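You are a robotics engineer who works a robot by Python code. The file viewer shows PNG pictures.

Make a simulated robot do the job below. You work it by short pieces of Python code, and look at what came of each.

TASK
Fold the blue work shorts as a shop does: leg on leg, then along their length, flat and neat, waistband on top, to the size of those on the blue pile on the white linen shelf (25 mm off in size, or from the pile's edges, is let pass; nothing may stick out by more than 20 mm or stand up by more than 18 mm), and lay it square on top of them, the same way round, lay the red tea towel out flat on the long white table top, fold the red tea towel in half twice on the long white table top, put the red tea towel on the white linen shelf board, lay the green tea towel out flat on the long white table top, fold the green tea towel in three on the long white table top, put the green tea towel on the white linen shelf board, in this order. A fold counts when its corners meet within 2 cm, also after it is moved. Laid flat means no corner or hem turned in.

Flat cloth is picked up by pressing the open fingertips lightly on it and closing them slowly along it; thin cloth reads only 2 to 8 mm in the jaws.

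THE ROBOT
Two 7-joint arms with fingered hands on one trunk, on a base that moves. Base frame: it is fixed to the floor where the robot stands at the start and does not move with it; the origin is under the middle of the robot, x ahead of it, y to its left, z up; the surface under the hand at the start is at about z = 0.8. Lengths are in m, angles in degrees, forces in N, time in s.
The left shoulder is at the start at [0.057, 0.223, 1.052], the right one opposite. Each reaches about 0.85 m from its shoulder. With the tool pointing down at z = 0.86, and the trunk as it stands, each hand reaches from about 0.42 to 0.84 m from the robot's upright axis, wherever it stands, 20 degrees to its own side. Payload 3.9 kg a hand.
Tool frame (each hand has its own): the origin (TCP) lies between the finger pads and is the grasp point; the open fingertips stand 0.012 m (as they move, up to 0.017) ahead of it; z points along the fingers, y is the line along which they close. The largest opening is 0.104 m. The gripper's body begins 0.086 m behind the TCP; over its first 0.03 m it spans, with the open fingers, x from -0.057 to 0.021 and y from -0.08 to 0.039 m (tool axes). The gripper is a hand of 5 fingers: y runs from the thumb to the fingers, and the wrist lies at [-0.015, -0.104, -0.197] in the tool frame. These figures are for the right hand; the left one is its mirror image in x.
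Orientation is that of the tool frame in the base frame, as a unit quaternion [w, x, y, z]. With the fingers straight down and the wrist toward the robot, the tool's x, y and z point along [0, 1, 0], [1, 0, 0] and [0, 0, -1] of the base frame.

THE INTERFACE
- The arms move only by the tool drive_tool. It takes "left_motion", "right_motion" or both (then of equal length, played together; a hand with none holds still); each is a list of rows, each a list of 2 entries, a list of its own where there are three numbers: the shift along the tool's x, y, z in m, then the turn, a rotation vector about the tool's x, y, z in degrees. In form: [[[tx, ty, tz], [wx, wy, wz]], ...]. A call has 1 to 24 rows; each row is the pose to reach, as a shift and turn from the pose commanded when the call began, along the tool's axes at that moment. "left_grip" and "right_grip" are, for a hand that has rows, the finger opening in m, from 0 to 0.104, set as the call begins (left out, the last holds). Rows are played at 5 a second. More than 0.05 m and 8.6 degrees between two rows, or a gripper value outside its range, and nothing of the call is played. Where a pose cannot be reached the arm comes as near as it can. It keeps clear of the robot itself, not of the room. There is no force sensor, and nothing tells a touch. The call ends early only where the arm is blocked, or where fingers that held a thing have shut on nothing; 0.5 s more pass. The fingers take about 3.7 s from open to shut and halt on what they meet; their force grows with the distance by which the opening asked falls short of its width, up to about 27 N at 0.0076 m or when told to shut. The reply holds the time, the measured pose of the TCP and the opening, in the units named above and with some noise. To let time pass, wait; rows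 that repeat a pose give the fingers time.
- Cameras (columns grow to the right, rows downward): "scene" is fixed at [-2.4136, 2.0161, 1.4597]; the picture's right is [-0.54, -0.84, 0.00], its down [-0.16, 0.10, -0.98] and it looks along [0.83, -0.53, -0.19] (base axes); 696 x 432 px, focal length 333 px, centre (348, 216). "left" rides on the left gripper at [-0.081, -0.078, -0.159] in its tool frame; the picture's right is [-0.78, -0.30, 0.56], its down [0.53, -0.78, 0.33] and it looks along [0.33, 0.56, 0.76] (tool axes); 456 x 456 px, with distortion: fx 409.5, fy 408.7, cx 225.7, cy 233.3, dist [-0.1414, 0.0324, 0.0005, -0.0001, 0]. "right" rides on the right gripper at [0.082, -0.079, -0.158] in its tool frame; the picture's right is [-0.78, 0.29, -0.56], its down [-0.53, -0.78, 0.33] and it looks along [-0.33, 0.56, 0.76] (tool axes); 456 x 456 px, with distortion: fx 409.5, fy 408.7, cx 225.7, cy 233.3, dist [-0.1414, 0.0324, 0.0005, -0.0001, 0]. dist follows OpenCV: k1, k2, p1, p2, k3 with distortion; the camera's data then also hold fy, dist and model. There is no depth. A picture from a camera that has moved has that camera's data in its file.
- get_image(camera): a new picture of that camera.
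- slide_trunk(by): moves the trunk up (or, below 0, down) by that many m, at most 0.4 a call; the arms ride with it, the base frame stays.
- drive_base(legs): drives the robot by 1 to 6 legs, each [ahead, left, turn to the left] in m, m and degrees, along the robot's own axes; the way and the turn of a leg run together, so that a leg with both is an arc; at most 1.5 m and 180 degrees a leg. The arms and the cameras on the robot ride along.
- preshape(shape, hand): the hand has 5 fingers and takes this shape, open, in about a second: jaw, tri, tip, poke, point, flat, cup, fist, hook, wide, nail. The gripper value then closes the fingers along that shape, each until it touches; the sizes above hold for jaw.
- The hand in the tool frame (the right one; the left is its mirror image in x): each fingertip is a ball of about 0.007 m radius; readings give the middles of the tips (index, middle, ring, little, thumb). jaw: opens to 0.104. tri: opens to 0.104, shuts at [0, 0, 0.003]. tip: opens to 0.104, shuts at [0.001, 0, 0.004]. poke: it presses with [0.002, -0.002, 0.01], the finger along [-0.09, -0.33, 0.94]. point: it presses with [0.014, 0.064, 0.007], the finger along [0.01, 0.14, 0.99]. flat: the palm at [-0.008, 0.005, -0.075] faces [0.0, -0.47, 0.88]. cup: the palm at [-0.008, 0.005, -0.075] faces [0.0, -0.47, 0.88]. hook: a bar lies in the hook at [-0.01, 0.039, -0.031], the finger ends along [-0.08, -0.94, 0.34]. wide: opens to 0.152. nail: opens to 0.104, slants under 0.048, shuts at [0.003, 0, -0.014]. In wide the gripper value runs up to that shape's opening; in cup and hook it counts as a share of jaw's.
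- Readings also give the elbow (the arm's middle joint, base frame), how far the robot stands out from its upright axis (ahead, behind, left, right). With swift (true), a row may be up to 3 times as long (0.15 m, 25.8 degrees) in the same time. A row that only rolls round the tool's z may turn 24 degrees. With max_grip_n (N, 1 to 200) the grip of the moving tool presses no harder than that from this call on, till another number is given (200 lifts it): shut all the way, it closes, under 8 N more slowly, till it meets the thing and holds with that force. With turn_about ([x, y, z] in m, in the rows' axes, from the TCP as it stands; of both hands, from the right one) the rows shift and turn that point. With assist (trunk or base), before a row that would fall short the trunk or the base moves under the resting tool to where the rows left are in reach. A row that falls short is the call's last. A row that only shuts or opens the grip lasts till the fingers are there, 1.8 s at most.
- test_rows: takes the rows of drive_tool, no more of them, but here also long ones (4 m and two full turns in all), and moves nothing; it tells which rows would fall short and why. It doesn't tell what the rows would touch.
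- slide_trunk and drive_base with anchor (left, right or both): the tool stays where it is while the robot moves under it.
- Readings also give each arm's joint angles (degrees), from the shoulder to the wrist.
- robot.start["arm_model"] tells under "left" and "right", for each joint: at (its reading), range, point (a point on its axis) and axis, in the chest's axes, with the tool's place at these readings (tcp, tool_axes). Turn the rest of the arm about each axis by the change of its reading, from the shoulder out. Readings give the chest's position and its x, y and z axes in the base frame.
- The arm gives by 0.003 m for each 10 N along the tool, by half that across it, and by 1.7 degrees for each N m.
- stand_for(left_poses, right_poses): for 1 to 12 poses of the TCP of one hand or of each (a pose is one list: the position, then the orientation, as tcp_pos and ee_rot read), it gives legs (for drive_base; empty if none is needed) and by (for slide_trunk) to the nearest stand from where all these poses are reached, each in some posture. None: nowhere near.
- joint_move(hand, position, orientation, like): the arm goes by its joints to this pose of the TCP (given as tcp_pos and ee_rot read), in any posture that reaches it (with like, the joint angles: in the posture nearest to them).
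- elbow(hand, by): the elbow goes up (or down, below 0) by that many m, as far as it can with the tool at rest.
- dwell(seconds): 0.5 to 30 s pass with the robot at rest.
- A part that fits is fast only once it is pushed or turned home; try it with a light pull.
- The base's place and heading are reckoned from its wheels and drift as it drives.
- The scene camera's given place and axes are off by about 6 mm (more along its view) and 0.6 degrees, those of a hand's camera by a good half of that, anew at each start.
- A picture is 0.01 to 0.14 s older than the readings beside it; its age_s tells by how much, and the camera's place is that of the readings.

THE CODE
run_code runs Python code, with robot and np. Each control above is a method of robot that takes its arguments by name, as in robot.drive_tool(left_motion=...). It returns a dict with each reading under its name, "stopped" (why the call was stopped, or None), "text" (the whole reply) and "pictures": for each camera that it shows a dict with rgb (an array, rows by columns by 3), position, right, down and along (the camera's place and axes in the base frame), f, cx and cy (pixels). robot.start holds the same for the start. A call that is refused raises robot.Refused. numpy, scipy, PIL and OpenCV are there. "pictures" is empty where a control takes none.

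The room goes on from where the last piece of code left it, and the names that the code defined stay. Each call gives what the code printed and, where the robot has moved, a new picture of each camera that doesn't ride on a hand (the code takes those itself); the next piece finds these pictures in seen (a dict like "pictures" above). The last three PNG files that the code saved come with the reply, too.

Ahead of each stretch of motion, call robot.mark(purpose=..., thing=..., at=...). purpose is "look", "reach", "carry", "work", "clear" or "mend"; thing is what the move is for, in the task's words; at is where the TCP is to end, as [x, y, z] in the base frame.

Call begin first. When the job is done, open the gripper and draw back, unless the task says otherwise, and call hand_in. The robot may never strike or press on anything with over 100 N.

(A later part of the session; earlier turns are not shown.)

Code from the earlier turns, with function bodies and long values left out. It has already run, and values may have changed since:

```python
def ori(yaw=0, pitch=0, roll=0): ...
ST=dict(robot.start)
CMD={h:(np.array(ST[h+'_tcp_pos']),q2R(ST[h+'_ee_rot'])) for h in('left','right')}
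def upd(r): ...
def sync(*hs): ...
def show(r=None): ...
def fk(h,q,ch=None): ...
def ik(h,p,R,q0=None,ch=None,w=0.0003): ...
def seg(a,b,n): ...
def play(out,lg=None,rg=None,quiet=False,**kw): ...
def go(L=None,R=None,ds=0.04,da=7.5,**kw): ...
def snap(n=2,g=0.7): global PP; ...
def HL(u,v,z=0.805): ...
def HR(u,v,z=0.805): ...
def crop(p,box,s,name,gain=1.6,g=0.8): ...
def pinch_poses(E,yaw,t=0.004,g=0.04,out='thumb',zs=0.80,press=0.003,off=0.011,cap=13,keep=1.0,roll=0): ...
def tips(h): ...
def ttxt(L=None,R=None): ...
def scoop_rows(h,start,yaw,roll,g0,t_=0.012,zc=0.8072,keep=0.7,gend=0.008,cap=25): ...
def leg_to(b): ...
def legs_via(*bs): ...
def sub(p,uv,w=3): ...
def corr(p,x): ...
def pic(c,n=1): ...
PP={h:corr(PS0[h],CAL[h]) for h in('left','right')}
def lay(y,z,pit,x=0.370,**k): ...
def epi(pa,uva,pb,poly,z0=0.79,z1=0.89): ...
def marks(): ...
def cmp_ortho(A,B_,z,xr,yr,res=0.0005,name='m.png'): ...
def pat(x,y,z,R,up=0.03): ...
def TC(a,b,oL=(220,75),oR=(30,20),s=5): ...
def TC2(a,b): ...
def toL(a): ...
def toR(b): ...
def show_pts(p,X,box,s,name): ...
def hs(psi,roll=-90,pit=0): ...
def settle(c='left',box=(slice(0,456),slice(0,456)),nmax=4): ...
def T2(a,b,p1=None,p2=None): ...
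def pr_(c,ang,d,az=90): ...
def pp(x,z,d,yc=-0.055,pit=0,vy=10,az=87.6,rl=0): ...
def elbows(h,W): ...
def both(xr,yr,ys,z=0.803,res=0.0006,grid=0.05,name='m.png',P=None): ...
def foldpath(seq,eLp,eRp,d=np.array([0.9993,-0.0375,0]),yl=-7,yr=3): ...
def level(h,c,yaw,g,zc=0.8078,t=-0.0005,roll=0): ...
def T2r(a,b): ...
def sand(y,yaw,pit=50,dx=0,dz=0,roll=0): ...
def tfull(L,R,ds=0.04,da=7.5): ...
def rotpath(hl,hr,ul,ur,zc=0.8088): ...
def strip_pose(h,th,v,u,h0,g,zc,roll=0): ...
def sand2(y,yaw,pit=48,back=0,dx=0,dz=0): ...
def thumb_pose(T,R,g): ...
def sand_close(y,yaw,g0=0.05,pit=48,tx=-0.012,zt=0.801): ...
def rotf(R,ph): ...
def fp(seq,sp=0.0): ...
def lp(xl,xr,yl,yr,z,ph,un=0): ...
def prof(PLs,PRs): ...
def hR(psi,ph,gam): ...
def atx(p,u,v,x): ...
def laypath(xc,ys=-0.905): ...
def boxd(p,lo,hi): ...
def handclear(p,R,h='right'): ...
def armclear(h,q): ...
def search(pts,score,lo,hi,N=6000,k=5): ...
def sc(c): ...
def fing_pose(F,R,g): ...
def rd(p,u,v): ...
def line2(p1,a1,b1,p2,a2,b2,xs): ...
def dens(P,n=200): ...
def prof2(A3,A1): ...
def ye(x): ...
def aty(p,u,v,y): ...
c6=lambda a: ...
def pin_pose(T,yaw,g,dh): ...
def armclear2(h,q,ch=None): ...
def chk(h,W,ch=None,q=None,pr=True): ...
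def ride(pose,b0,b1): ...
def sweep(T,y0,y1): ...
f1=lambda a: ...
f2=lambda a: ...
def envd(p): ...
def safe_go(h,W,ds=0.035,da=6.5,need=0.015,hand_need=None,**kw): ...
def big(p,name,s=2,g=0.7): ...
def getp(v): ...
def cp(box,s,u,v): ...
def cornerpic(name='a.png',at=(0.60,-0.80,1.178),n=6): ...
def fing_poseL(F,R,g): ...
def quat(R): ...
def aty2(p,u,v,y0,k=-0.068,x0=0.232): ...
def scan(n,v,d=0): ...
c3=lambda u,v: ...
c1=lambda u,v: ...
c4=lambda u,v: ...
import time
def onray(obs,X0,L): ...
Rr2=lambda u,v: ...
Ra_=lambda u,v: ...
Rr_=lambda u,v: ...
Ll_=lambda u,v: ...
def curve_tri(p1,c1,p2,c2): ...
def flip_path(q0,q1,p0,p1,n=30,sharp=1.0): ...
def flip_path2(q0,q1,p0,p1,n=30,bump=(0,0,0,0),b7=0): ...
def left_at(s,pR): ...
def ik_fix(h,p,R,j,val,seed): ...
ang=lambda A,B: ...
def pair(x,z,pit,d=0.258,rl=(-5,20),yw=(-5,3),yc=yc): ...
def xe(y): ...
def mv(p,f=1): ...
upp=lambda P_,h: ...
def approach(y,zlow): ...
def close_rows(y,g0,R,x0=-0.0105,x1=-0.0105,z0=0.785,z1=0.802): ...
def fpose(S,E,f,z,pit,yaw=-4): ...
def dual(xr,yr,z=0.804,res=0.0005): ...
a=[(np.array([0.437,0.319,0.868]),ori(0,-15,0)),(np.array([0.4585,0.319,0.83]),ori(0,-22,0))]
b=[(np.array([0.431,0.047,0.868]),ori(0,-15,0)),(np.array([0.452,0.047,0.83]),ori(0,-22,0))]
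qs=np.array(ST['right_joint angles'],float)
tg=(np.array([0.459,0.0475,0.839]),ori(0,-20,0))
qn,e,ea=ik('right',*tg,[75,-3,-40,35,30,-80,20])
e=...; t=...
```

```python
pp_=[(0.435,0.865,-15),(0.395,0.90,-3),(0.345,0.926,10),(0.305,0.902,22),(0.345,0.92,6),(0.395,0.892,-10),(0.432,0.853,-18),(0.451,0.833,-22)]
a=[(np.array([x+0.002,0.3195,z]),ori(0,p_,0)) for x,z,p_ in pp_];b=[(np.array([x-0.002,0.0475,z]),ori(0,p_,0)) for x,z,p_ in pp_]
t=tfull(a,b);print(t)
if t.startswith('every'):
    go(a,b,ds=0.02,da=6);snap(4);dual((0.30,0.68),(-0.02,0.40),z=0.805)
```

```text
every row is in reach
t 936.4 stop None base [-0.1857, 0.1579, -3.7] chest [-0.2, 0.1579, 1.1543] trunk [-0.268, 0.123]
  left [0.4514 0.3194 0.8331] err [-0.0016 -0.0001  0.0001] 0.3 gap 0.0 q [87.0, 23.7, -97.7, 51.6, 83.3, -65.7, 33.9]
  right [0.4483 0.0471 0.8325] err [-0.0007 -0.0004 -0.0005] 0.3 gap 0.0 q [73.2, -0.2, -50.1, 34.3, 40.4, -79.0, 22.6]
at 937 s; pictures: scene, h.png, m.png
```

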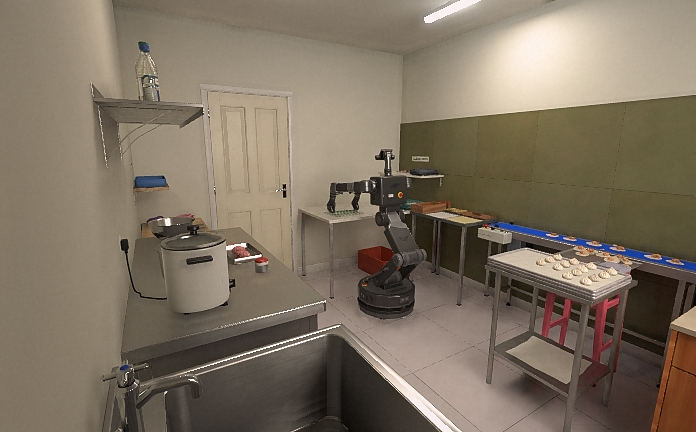

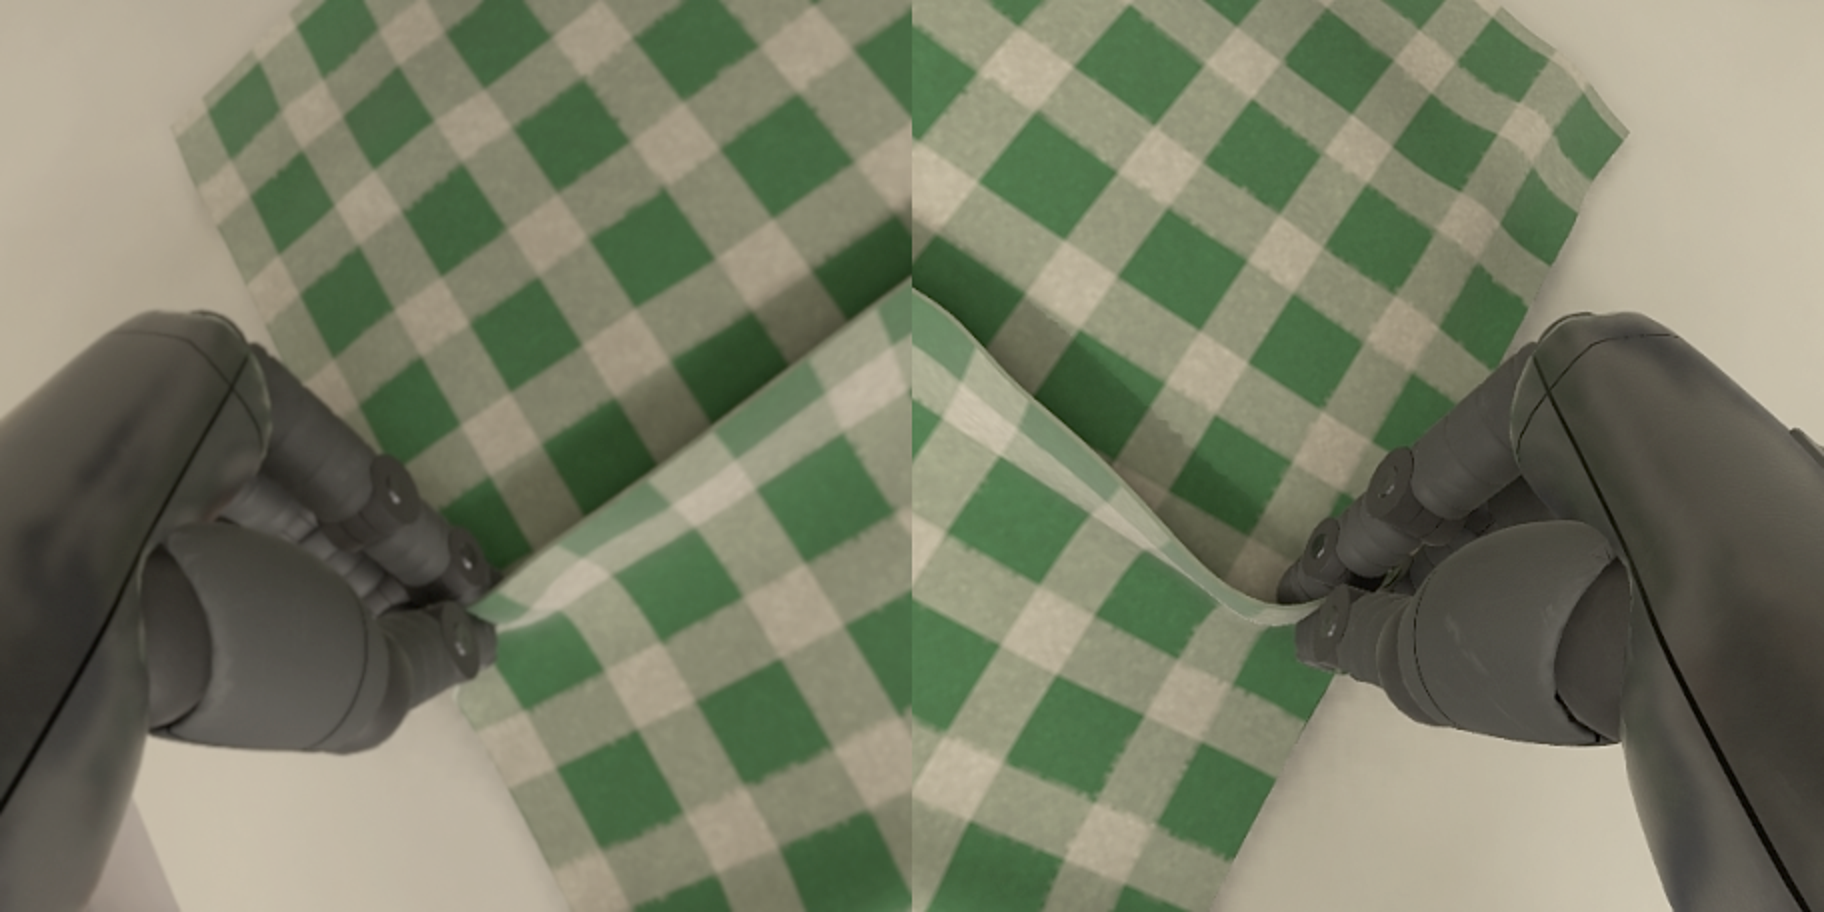

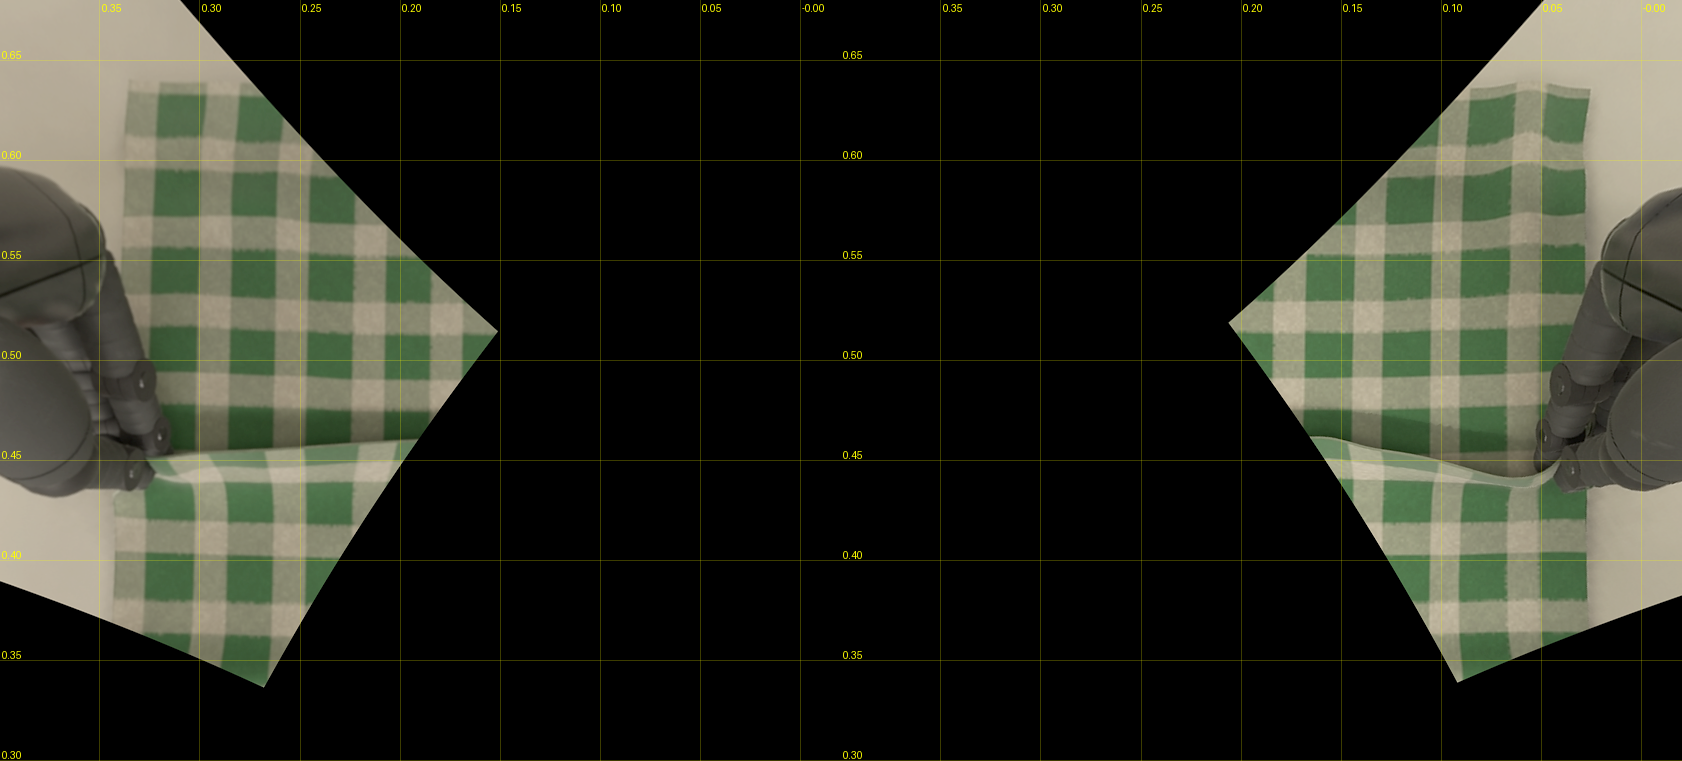

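```python
a0=(np.array([0.457,0.319,0.827]),ori(0,-25,0));b0=(np.array([0.451,0.047,0.827]),ori(0,-23,0))
a1=(a0[0]+[0.003,0,0.010],ori(0,-17,0));b1=(b0[0]+[0.003,0,0.010],ori(0,-16,0))
a2=(a1[0]+[0.014,0.0,0.035],ori(0,-8,0));b2=(b1[0]+[0.014,0.0,0.035],ori(0,-8,0))
t=tfull([a0,a1,a2],[b0,b1,b2]);print(t,ik('right',*b0))
if t.startswith('every'):
    go([a0],[b0],ds=0.005,quiet=True)
    robot.mark(purpose='clear',thing='green tea towel',at=[0.47,0.18,0.87])
    play({'left':seg(a0,a1,5)+seg(a1,a2,3),'right':seg(b0,b1,5)+seg(b1,b2,3)},lg=0.055,rg=0.055)
    snap(4);dual((0.30,0.68),(-0.02,0.40),z=0.805)
```

```text
every row is in reach (array([ 75.,  -3., -50.,  25.,  41., -76.,  19.]), 0.0, 0.0)
t 940.0 stop None base [-0.1857, 0.1579, -3.7] chest [-0.1996, 0.1579, 1.1527] trunk [-0.268, 0.123]
  left [0.473  0.3188 0.8723] err [-0.001  -0.0002  0.0003] 0.3 gap 0.0548 q [91.8, 30.0, -100.5, 65.9, 72.4, -57.9, 47.0]
  right [0.4674 0.0471 0.8727] err [-0.0006  0.0001  0.0007] 0.3 gap 0.0548 q [70.7, 8.0, -53.5, 55.2, 36.9, -76.5, 32.6]
at 940 s; pictures: scene, h.png, m.png
```

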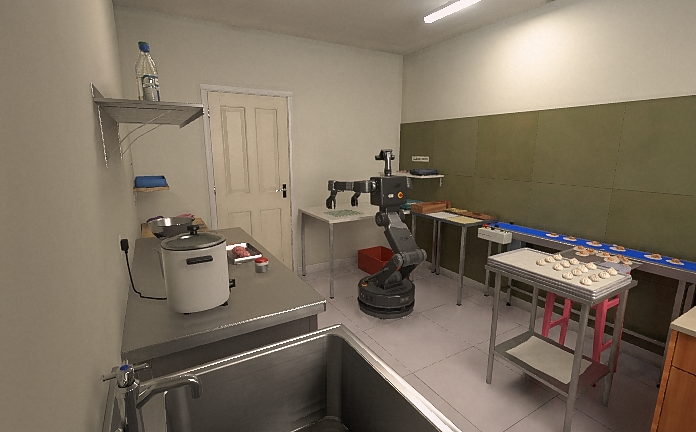

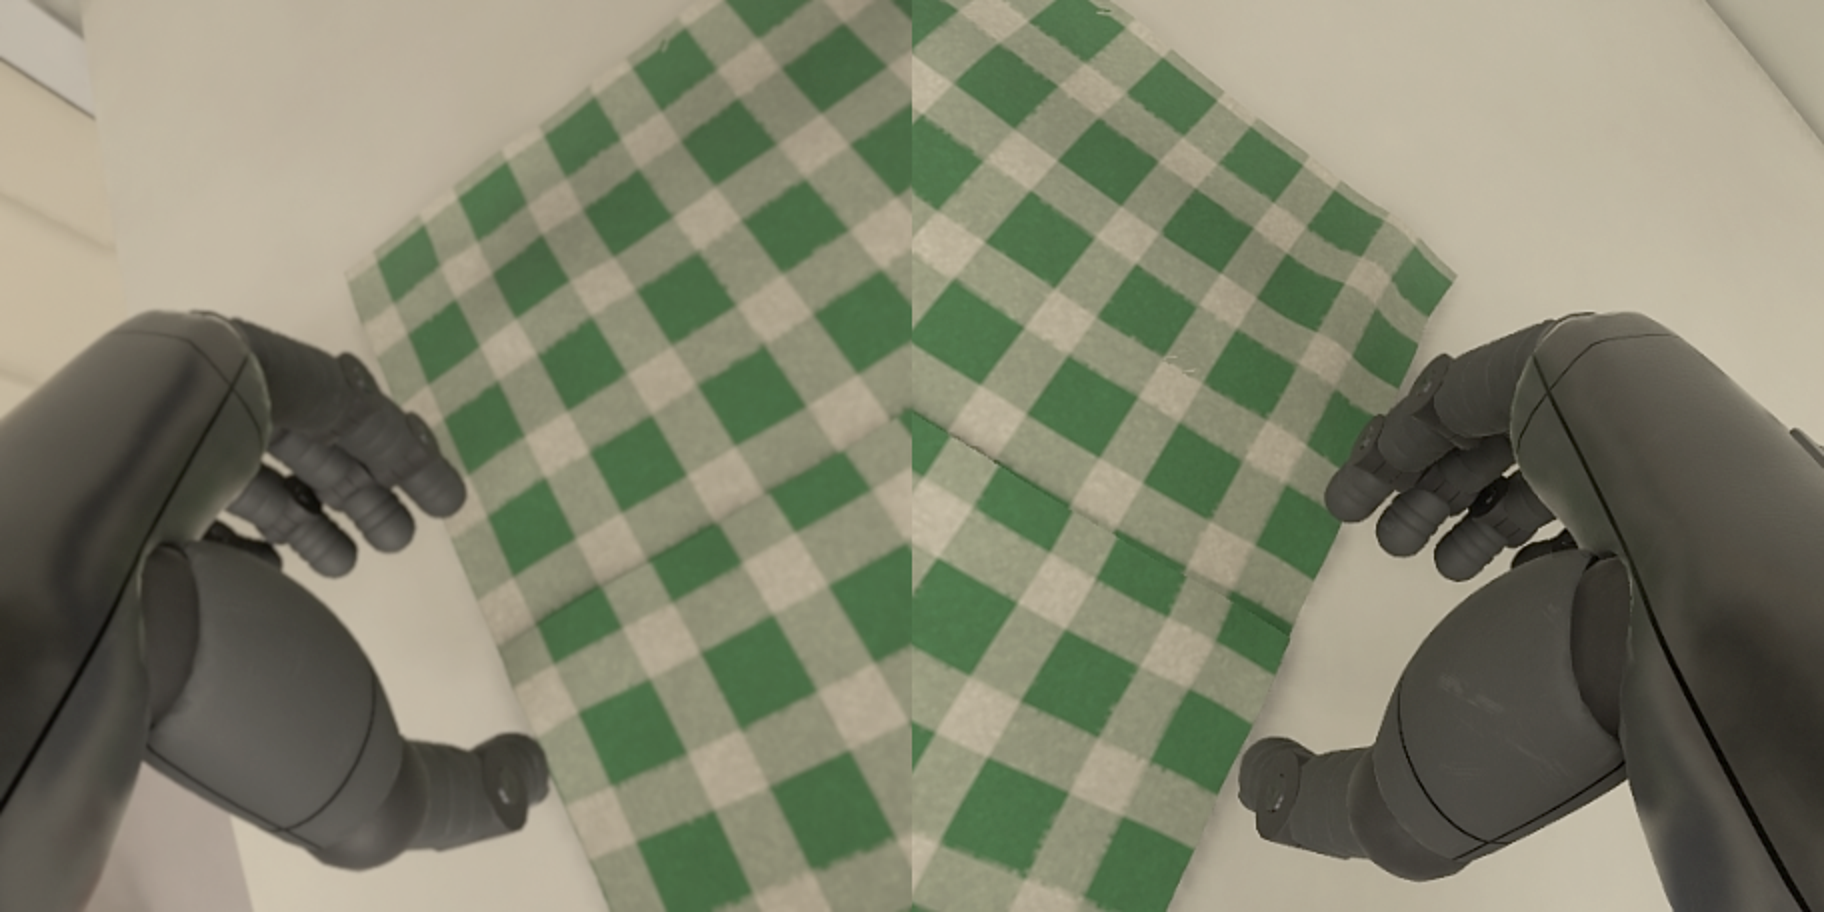

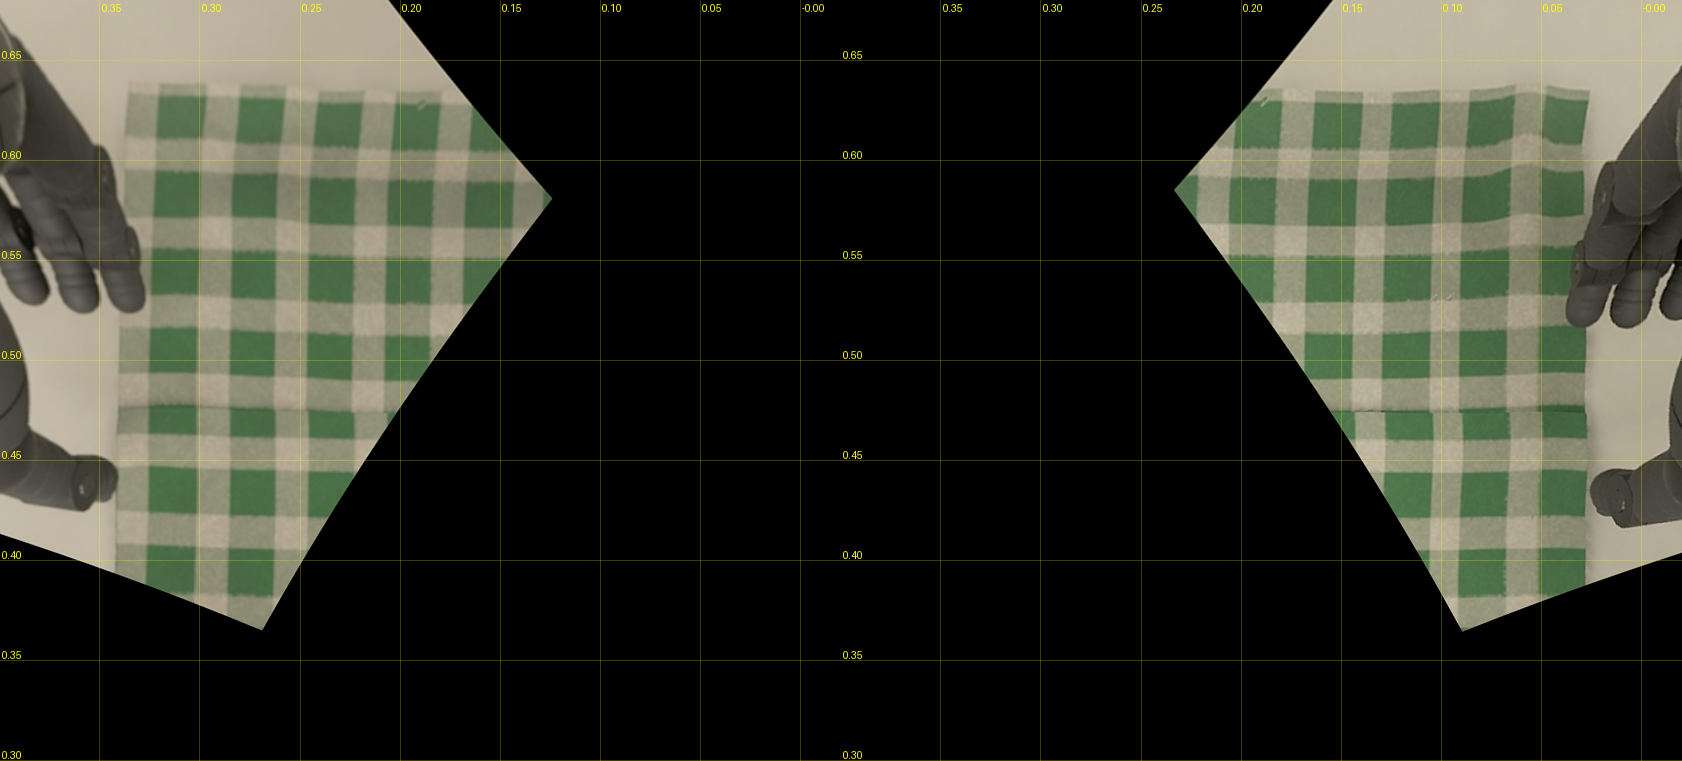

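```python
robot.mark(purpose='reach',thing='green tea towel',at=[0.63,0.18,0.81])
r=robot.drive_base(legs=[[0.135,0.032,3.0]]);upd(r);sync('left','right');show()
snap(4);dual((0.50,0.70),(-0.02,0.40),z=0.803,res=0.0004)
```

```text
t 942.1 stop None base [-0.0545, 0.1832, -0.8] chest [-0.0649, 0.1835, 1.1528] trunk [-0.268, 0.124]
  left [0.5975 0.3796 0.8725] err [0. 0. 0.] 0.0 gap 0.0548 q [91.8, 30.1, -100.6, 66.4, 72.1, -57.9, 47.4]
  right [0.6065 0.1083 0.8726] err [0. 0. 0.] 0.0 gap 0.0548 q [70.6, 8.1, -53.5, 55.4, 36.8, -76.6, 32.6]
at 942 s; pictures: scene, h.png
```

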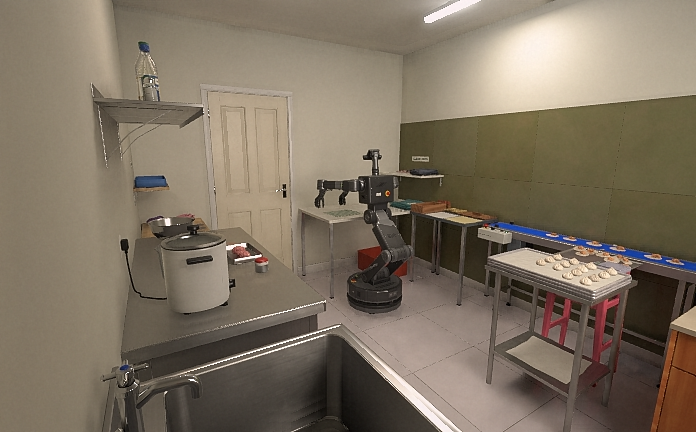

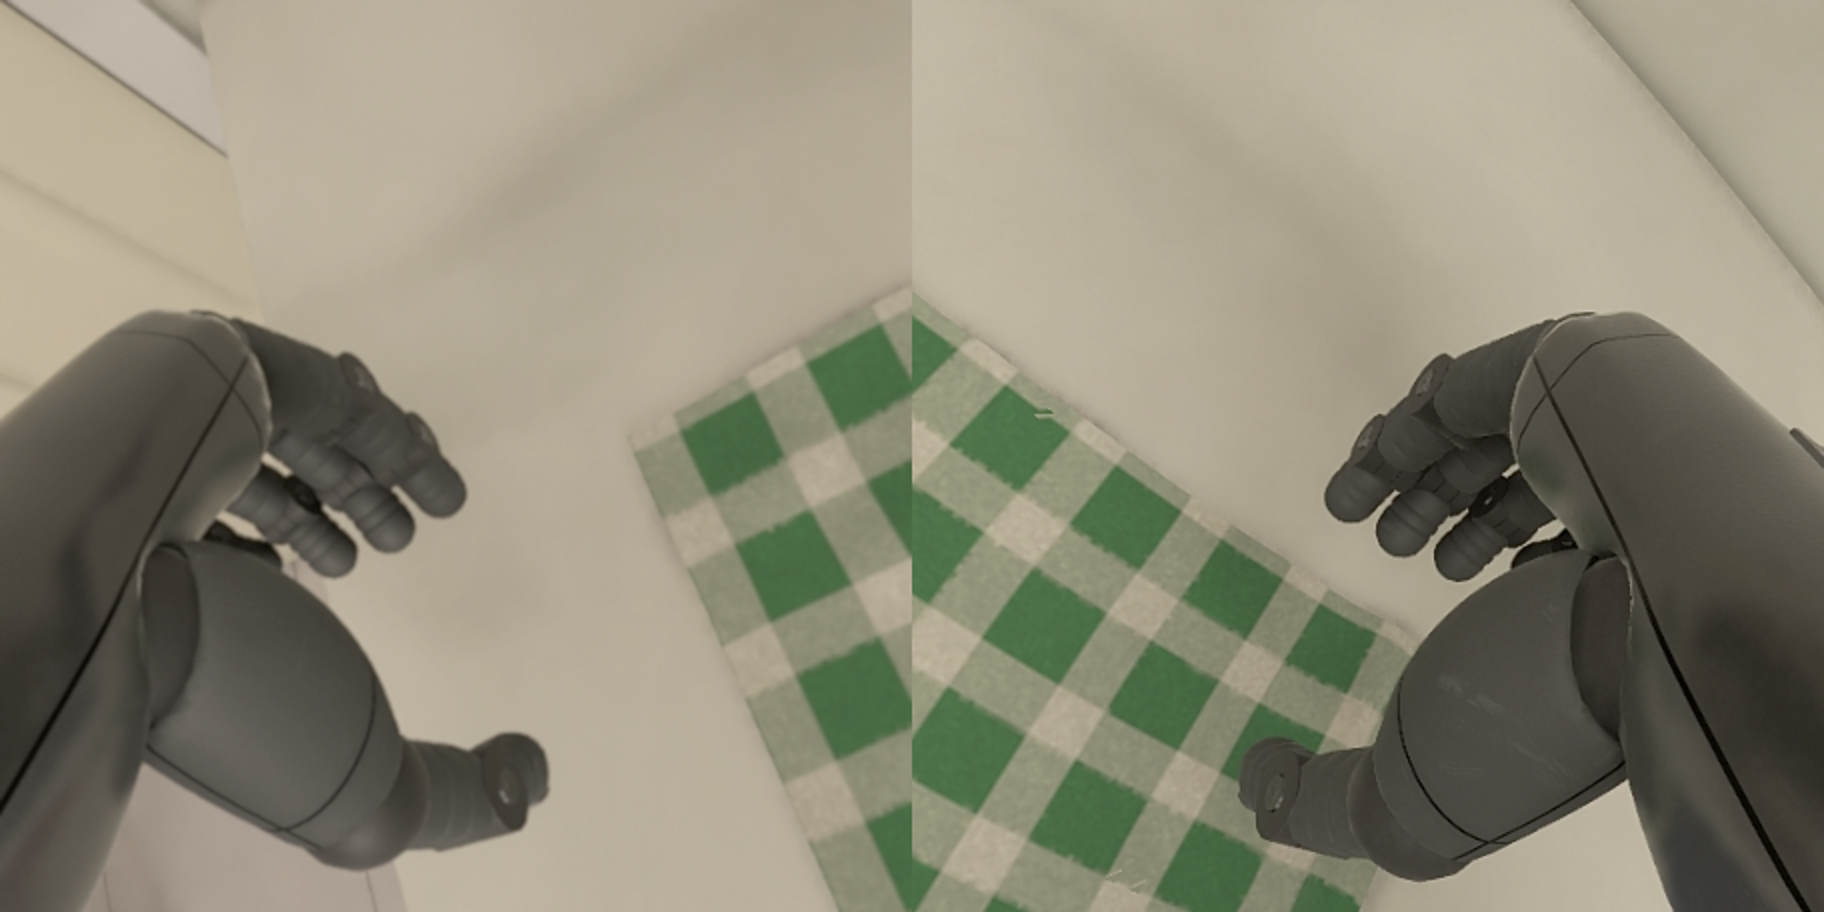

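```python
print('FL',HL(628,436,0.8035),HL(677,413,0.8035),HL(748,376,0.8035));print('R',HR(1385,620,0.808),HR(1325,588,0.804),HR(1232,523,0.803),HR(1380,868,0.804))
EL_=np.array([0.639,0.313]);ER_=np.array([0.636,0.050])
kw=dict(t=0.002,g=0.027,out='fingers',zs=0.8025,press=0.003,off=0.012,keep=0.7)
sL,rL=pinch_poses(EL_,0,**kw);sR,rR=pinch_poses(ER_,0,**kw)
t=tfull([upp(sL,0.025),sL,rL[-1]],[upp(sR,0.025),sR,rR[-1]]);print(t,sL[0],sR[0])
if t.startswith('every'):
    go([upp(sL,0.025)],[upp(sR,0.025)],ds=0.02,lg=0.027,rg=0.027);time.sleep(0.3);snap(4);dual((0.55,0.70),(0.0,0.36),z=0.8035,res=0.0004)
    print(tips('left').round(3),tips('right').round(3))
```

```text
FL [0.6404 0.3354 0.8035] [0.6386 0.3189 0.8035] [0.6372 0.2955 0.8035]
R [0.6353 0.0632 0.808 ] [0.6342 0.0858 0.804 ] [0.635  0.1233 0.803 ] [0.5657 0.0253 0.804 ]
every row is in reach [0.63055324 0.313      0.8111897 ] [0.62755324 0.05       0.8111897 ]
t 944.4 stop None base [-0.0546, 0.1831, -0.8] chest [-0.0645, 0.183, 1.1527] trunk [-0.268, 0.124]
  left [0.6307 0.3127 0.8355] err [ 0.0001 -0.0003 -0.0007] 0.2 gap 0.0275 q [86.6, 19.9, -100.7, 58.1, 62.8, -49.9, 52.4]
  right [0.6285 0.0501 0.8354] err [ 0.0009  0.0001 -0.0008] 0.2 gap 0.026 q [65.2, 14.3, -52.9, 57.7, 32.0, -66.7, 33.8]
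[[0.65  0.307 0.831]
 [0.652 0.323 0.831]
 [0.651 0.34  0.835]
 [0.654 0.355 0.847]
 [0.609 0.313 0.833]] [[0.648 0.056 0.831]
 [0.649 0.039 0.832]
 [0.65  0.023 0.835]
 [0.651 0.007 0.847]
 [0.607 0.049 0.833]]
at 944 s; pictures: scene, h.png, m.png
```

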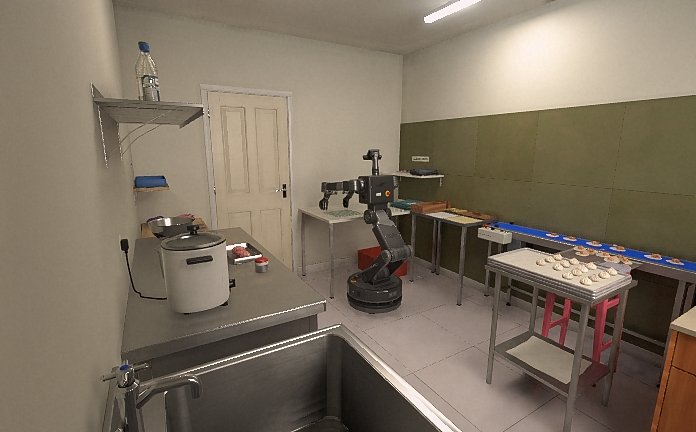

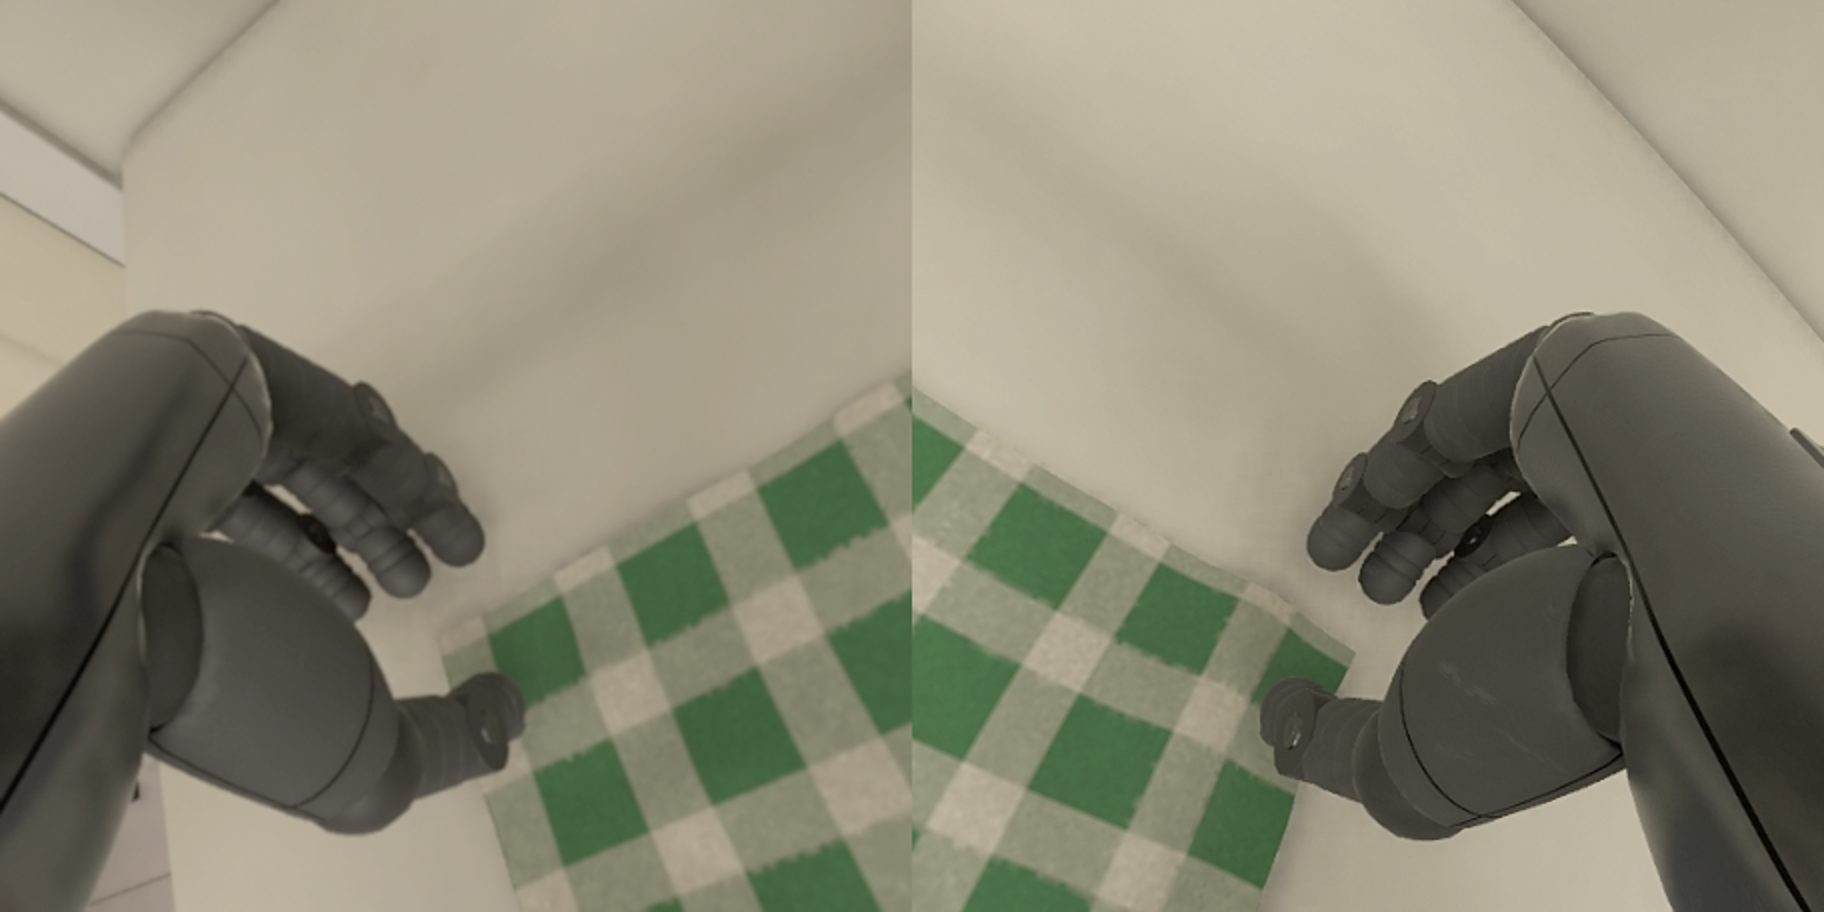

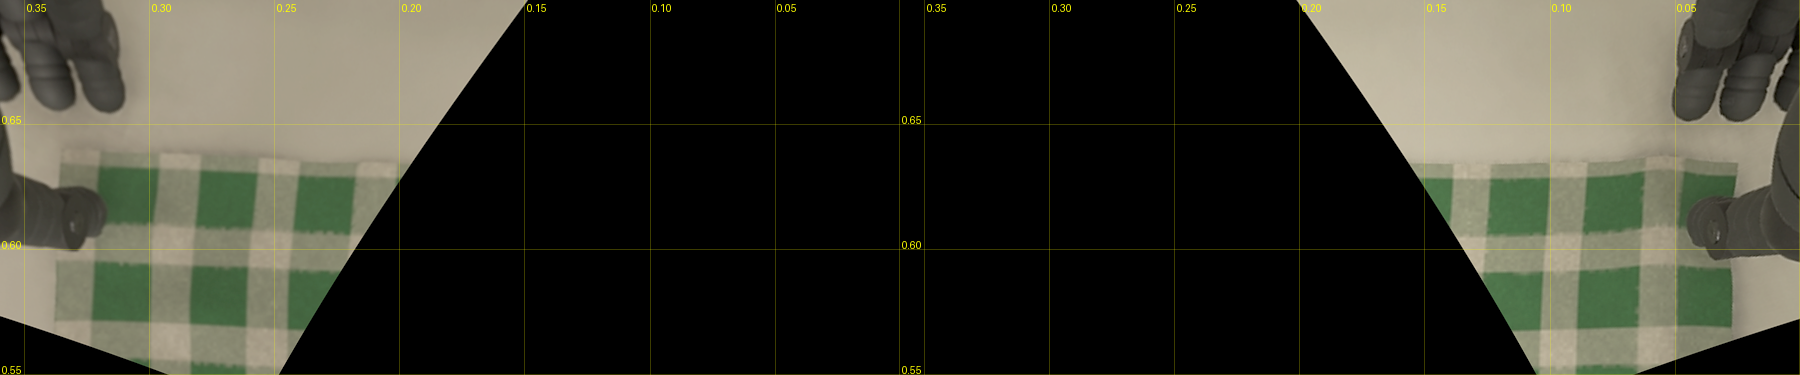

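```python
ER_=np.array([0.6352,0.049]);sR,rR=pinch_poses(ER_,0,**kw)
go([sL],[sR],ds=0.008,quiet=True)
play({'left':rL+[rL[-1]]*2,'right':rR+[rR[-1]]*2},lg=0,rg=0,max_grip_n=20)
a=(rL[-1][0]+[-0.006,0,0.014],rL[-1][1]);b=(rR[-1][0]+[-0.006,0,0.014],rR[-1][1])
robot.mark(purpose='work',thing='green tea towel',at=[0.36,0.18,0.83])
go([a],[b],ds=0.007);snap(3)
```

```text
t 947.6 stop None base [-0.0546, 0.1831, -0.8] chest [-0.0659, 0.1829, 1.1528] trunk [-0.268, 0.124]
  left [0.623  0.3112 0.8122] err [ 0.0004 -0.0018  0.001 ] 0.2 gap 0.0 q [85.1, 19.1, -102.4, 56.8, 63.5, -48.3, 52.8]
  right [0.6202 0.0507 0.8133] err [0.0014 0.0017 0.0021] 0.2 gap 0.0 q [63.3, 14.0, -52.9, 56.9, 31.6, -65.7, 34.2]
t 948.9 stop None base [-0.0546, 0.1831, -0.8] chest [-0.0646, 0.1829, 1.1528] trunk [-0.268, 0.124]
  left [0.6169 0.3125 0.8249] err [ 0.0003 -0.0005 -0.0003] 0.2 gap 0.0 q [86.5, 21.0, -102.2, 61.0, 62.7, -50.2, 54.6]
  right [0.6132 0.0488 0.8236] err [ 0.0004 -0.0002 -0.0016] 0.2 gap 0.0 q [63.0, 15.5, -52.5, 61.0, 31.5, -68.6, 35.2]
at 949 s; pictures: scene, h.png
```

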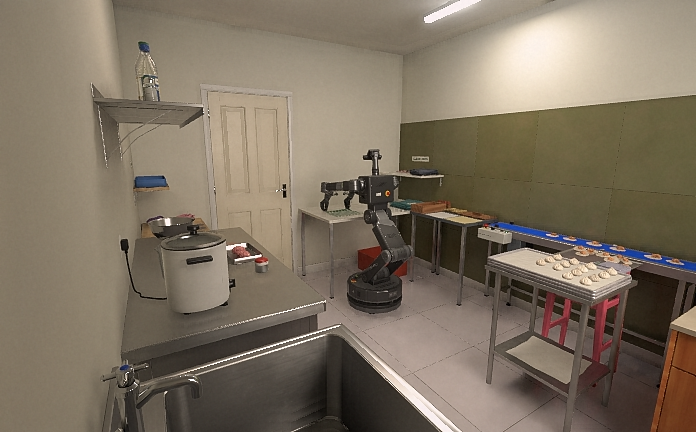

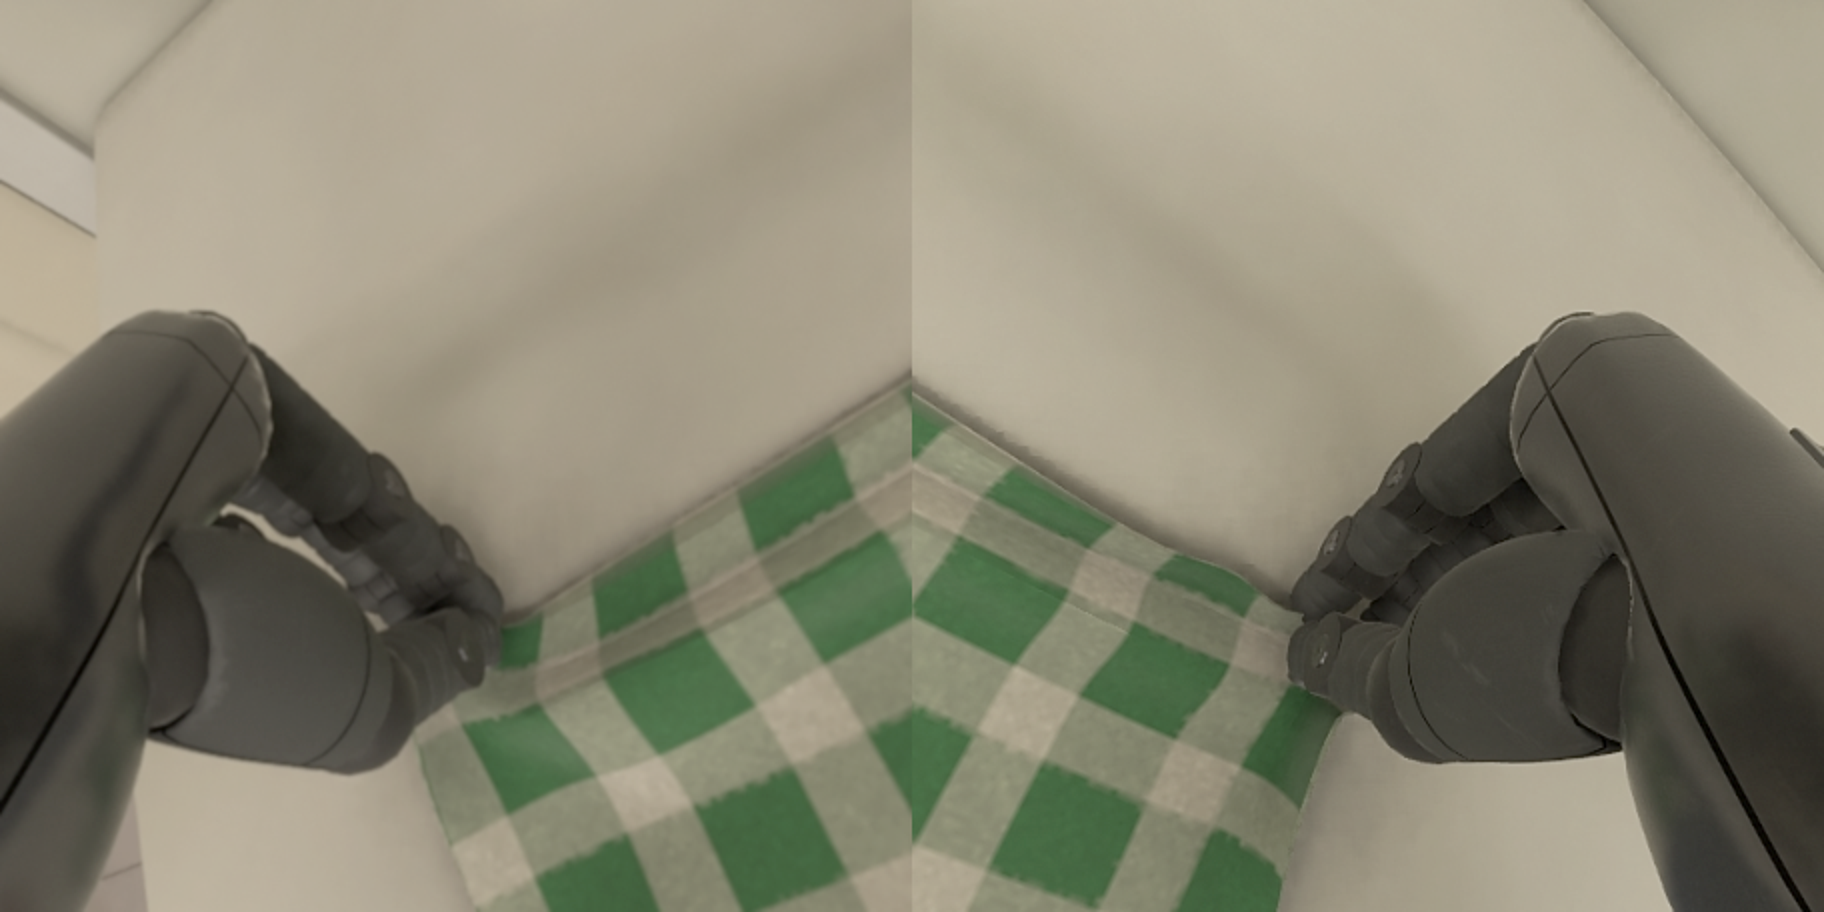

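```python
snap(6);crop(PP['left'],(180,250,330,390),7,'a.png',1.8);crop(PP['right'],(110,250,260,390),7,'b.png',1.8)
```

```text
at 949 s; pictures: h.png, a.png, b.png
```

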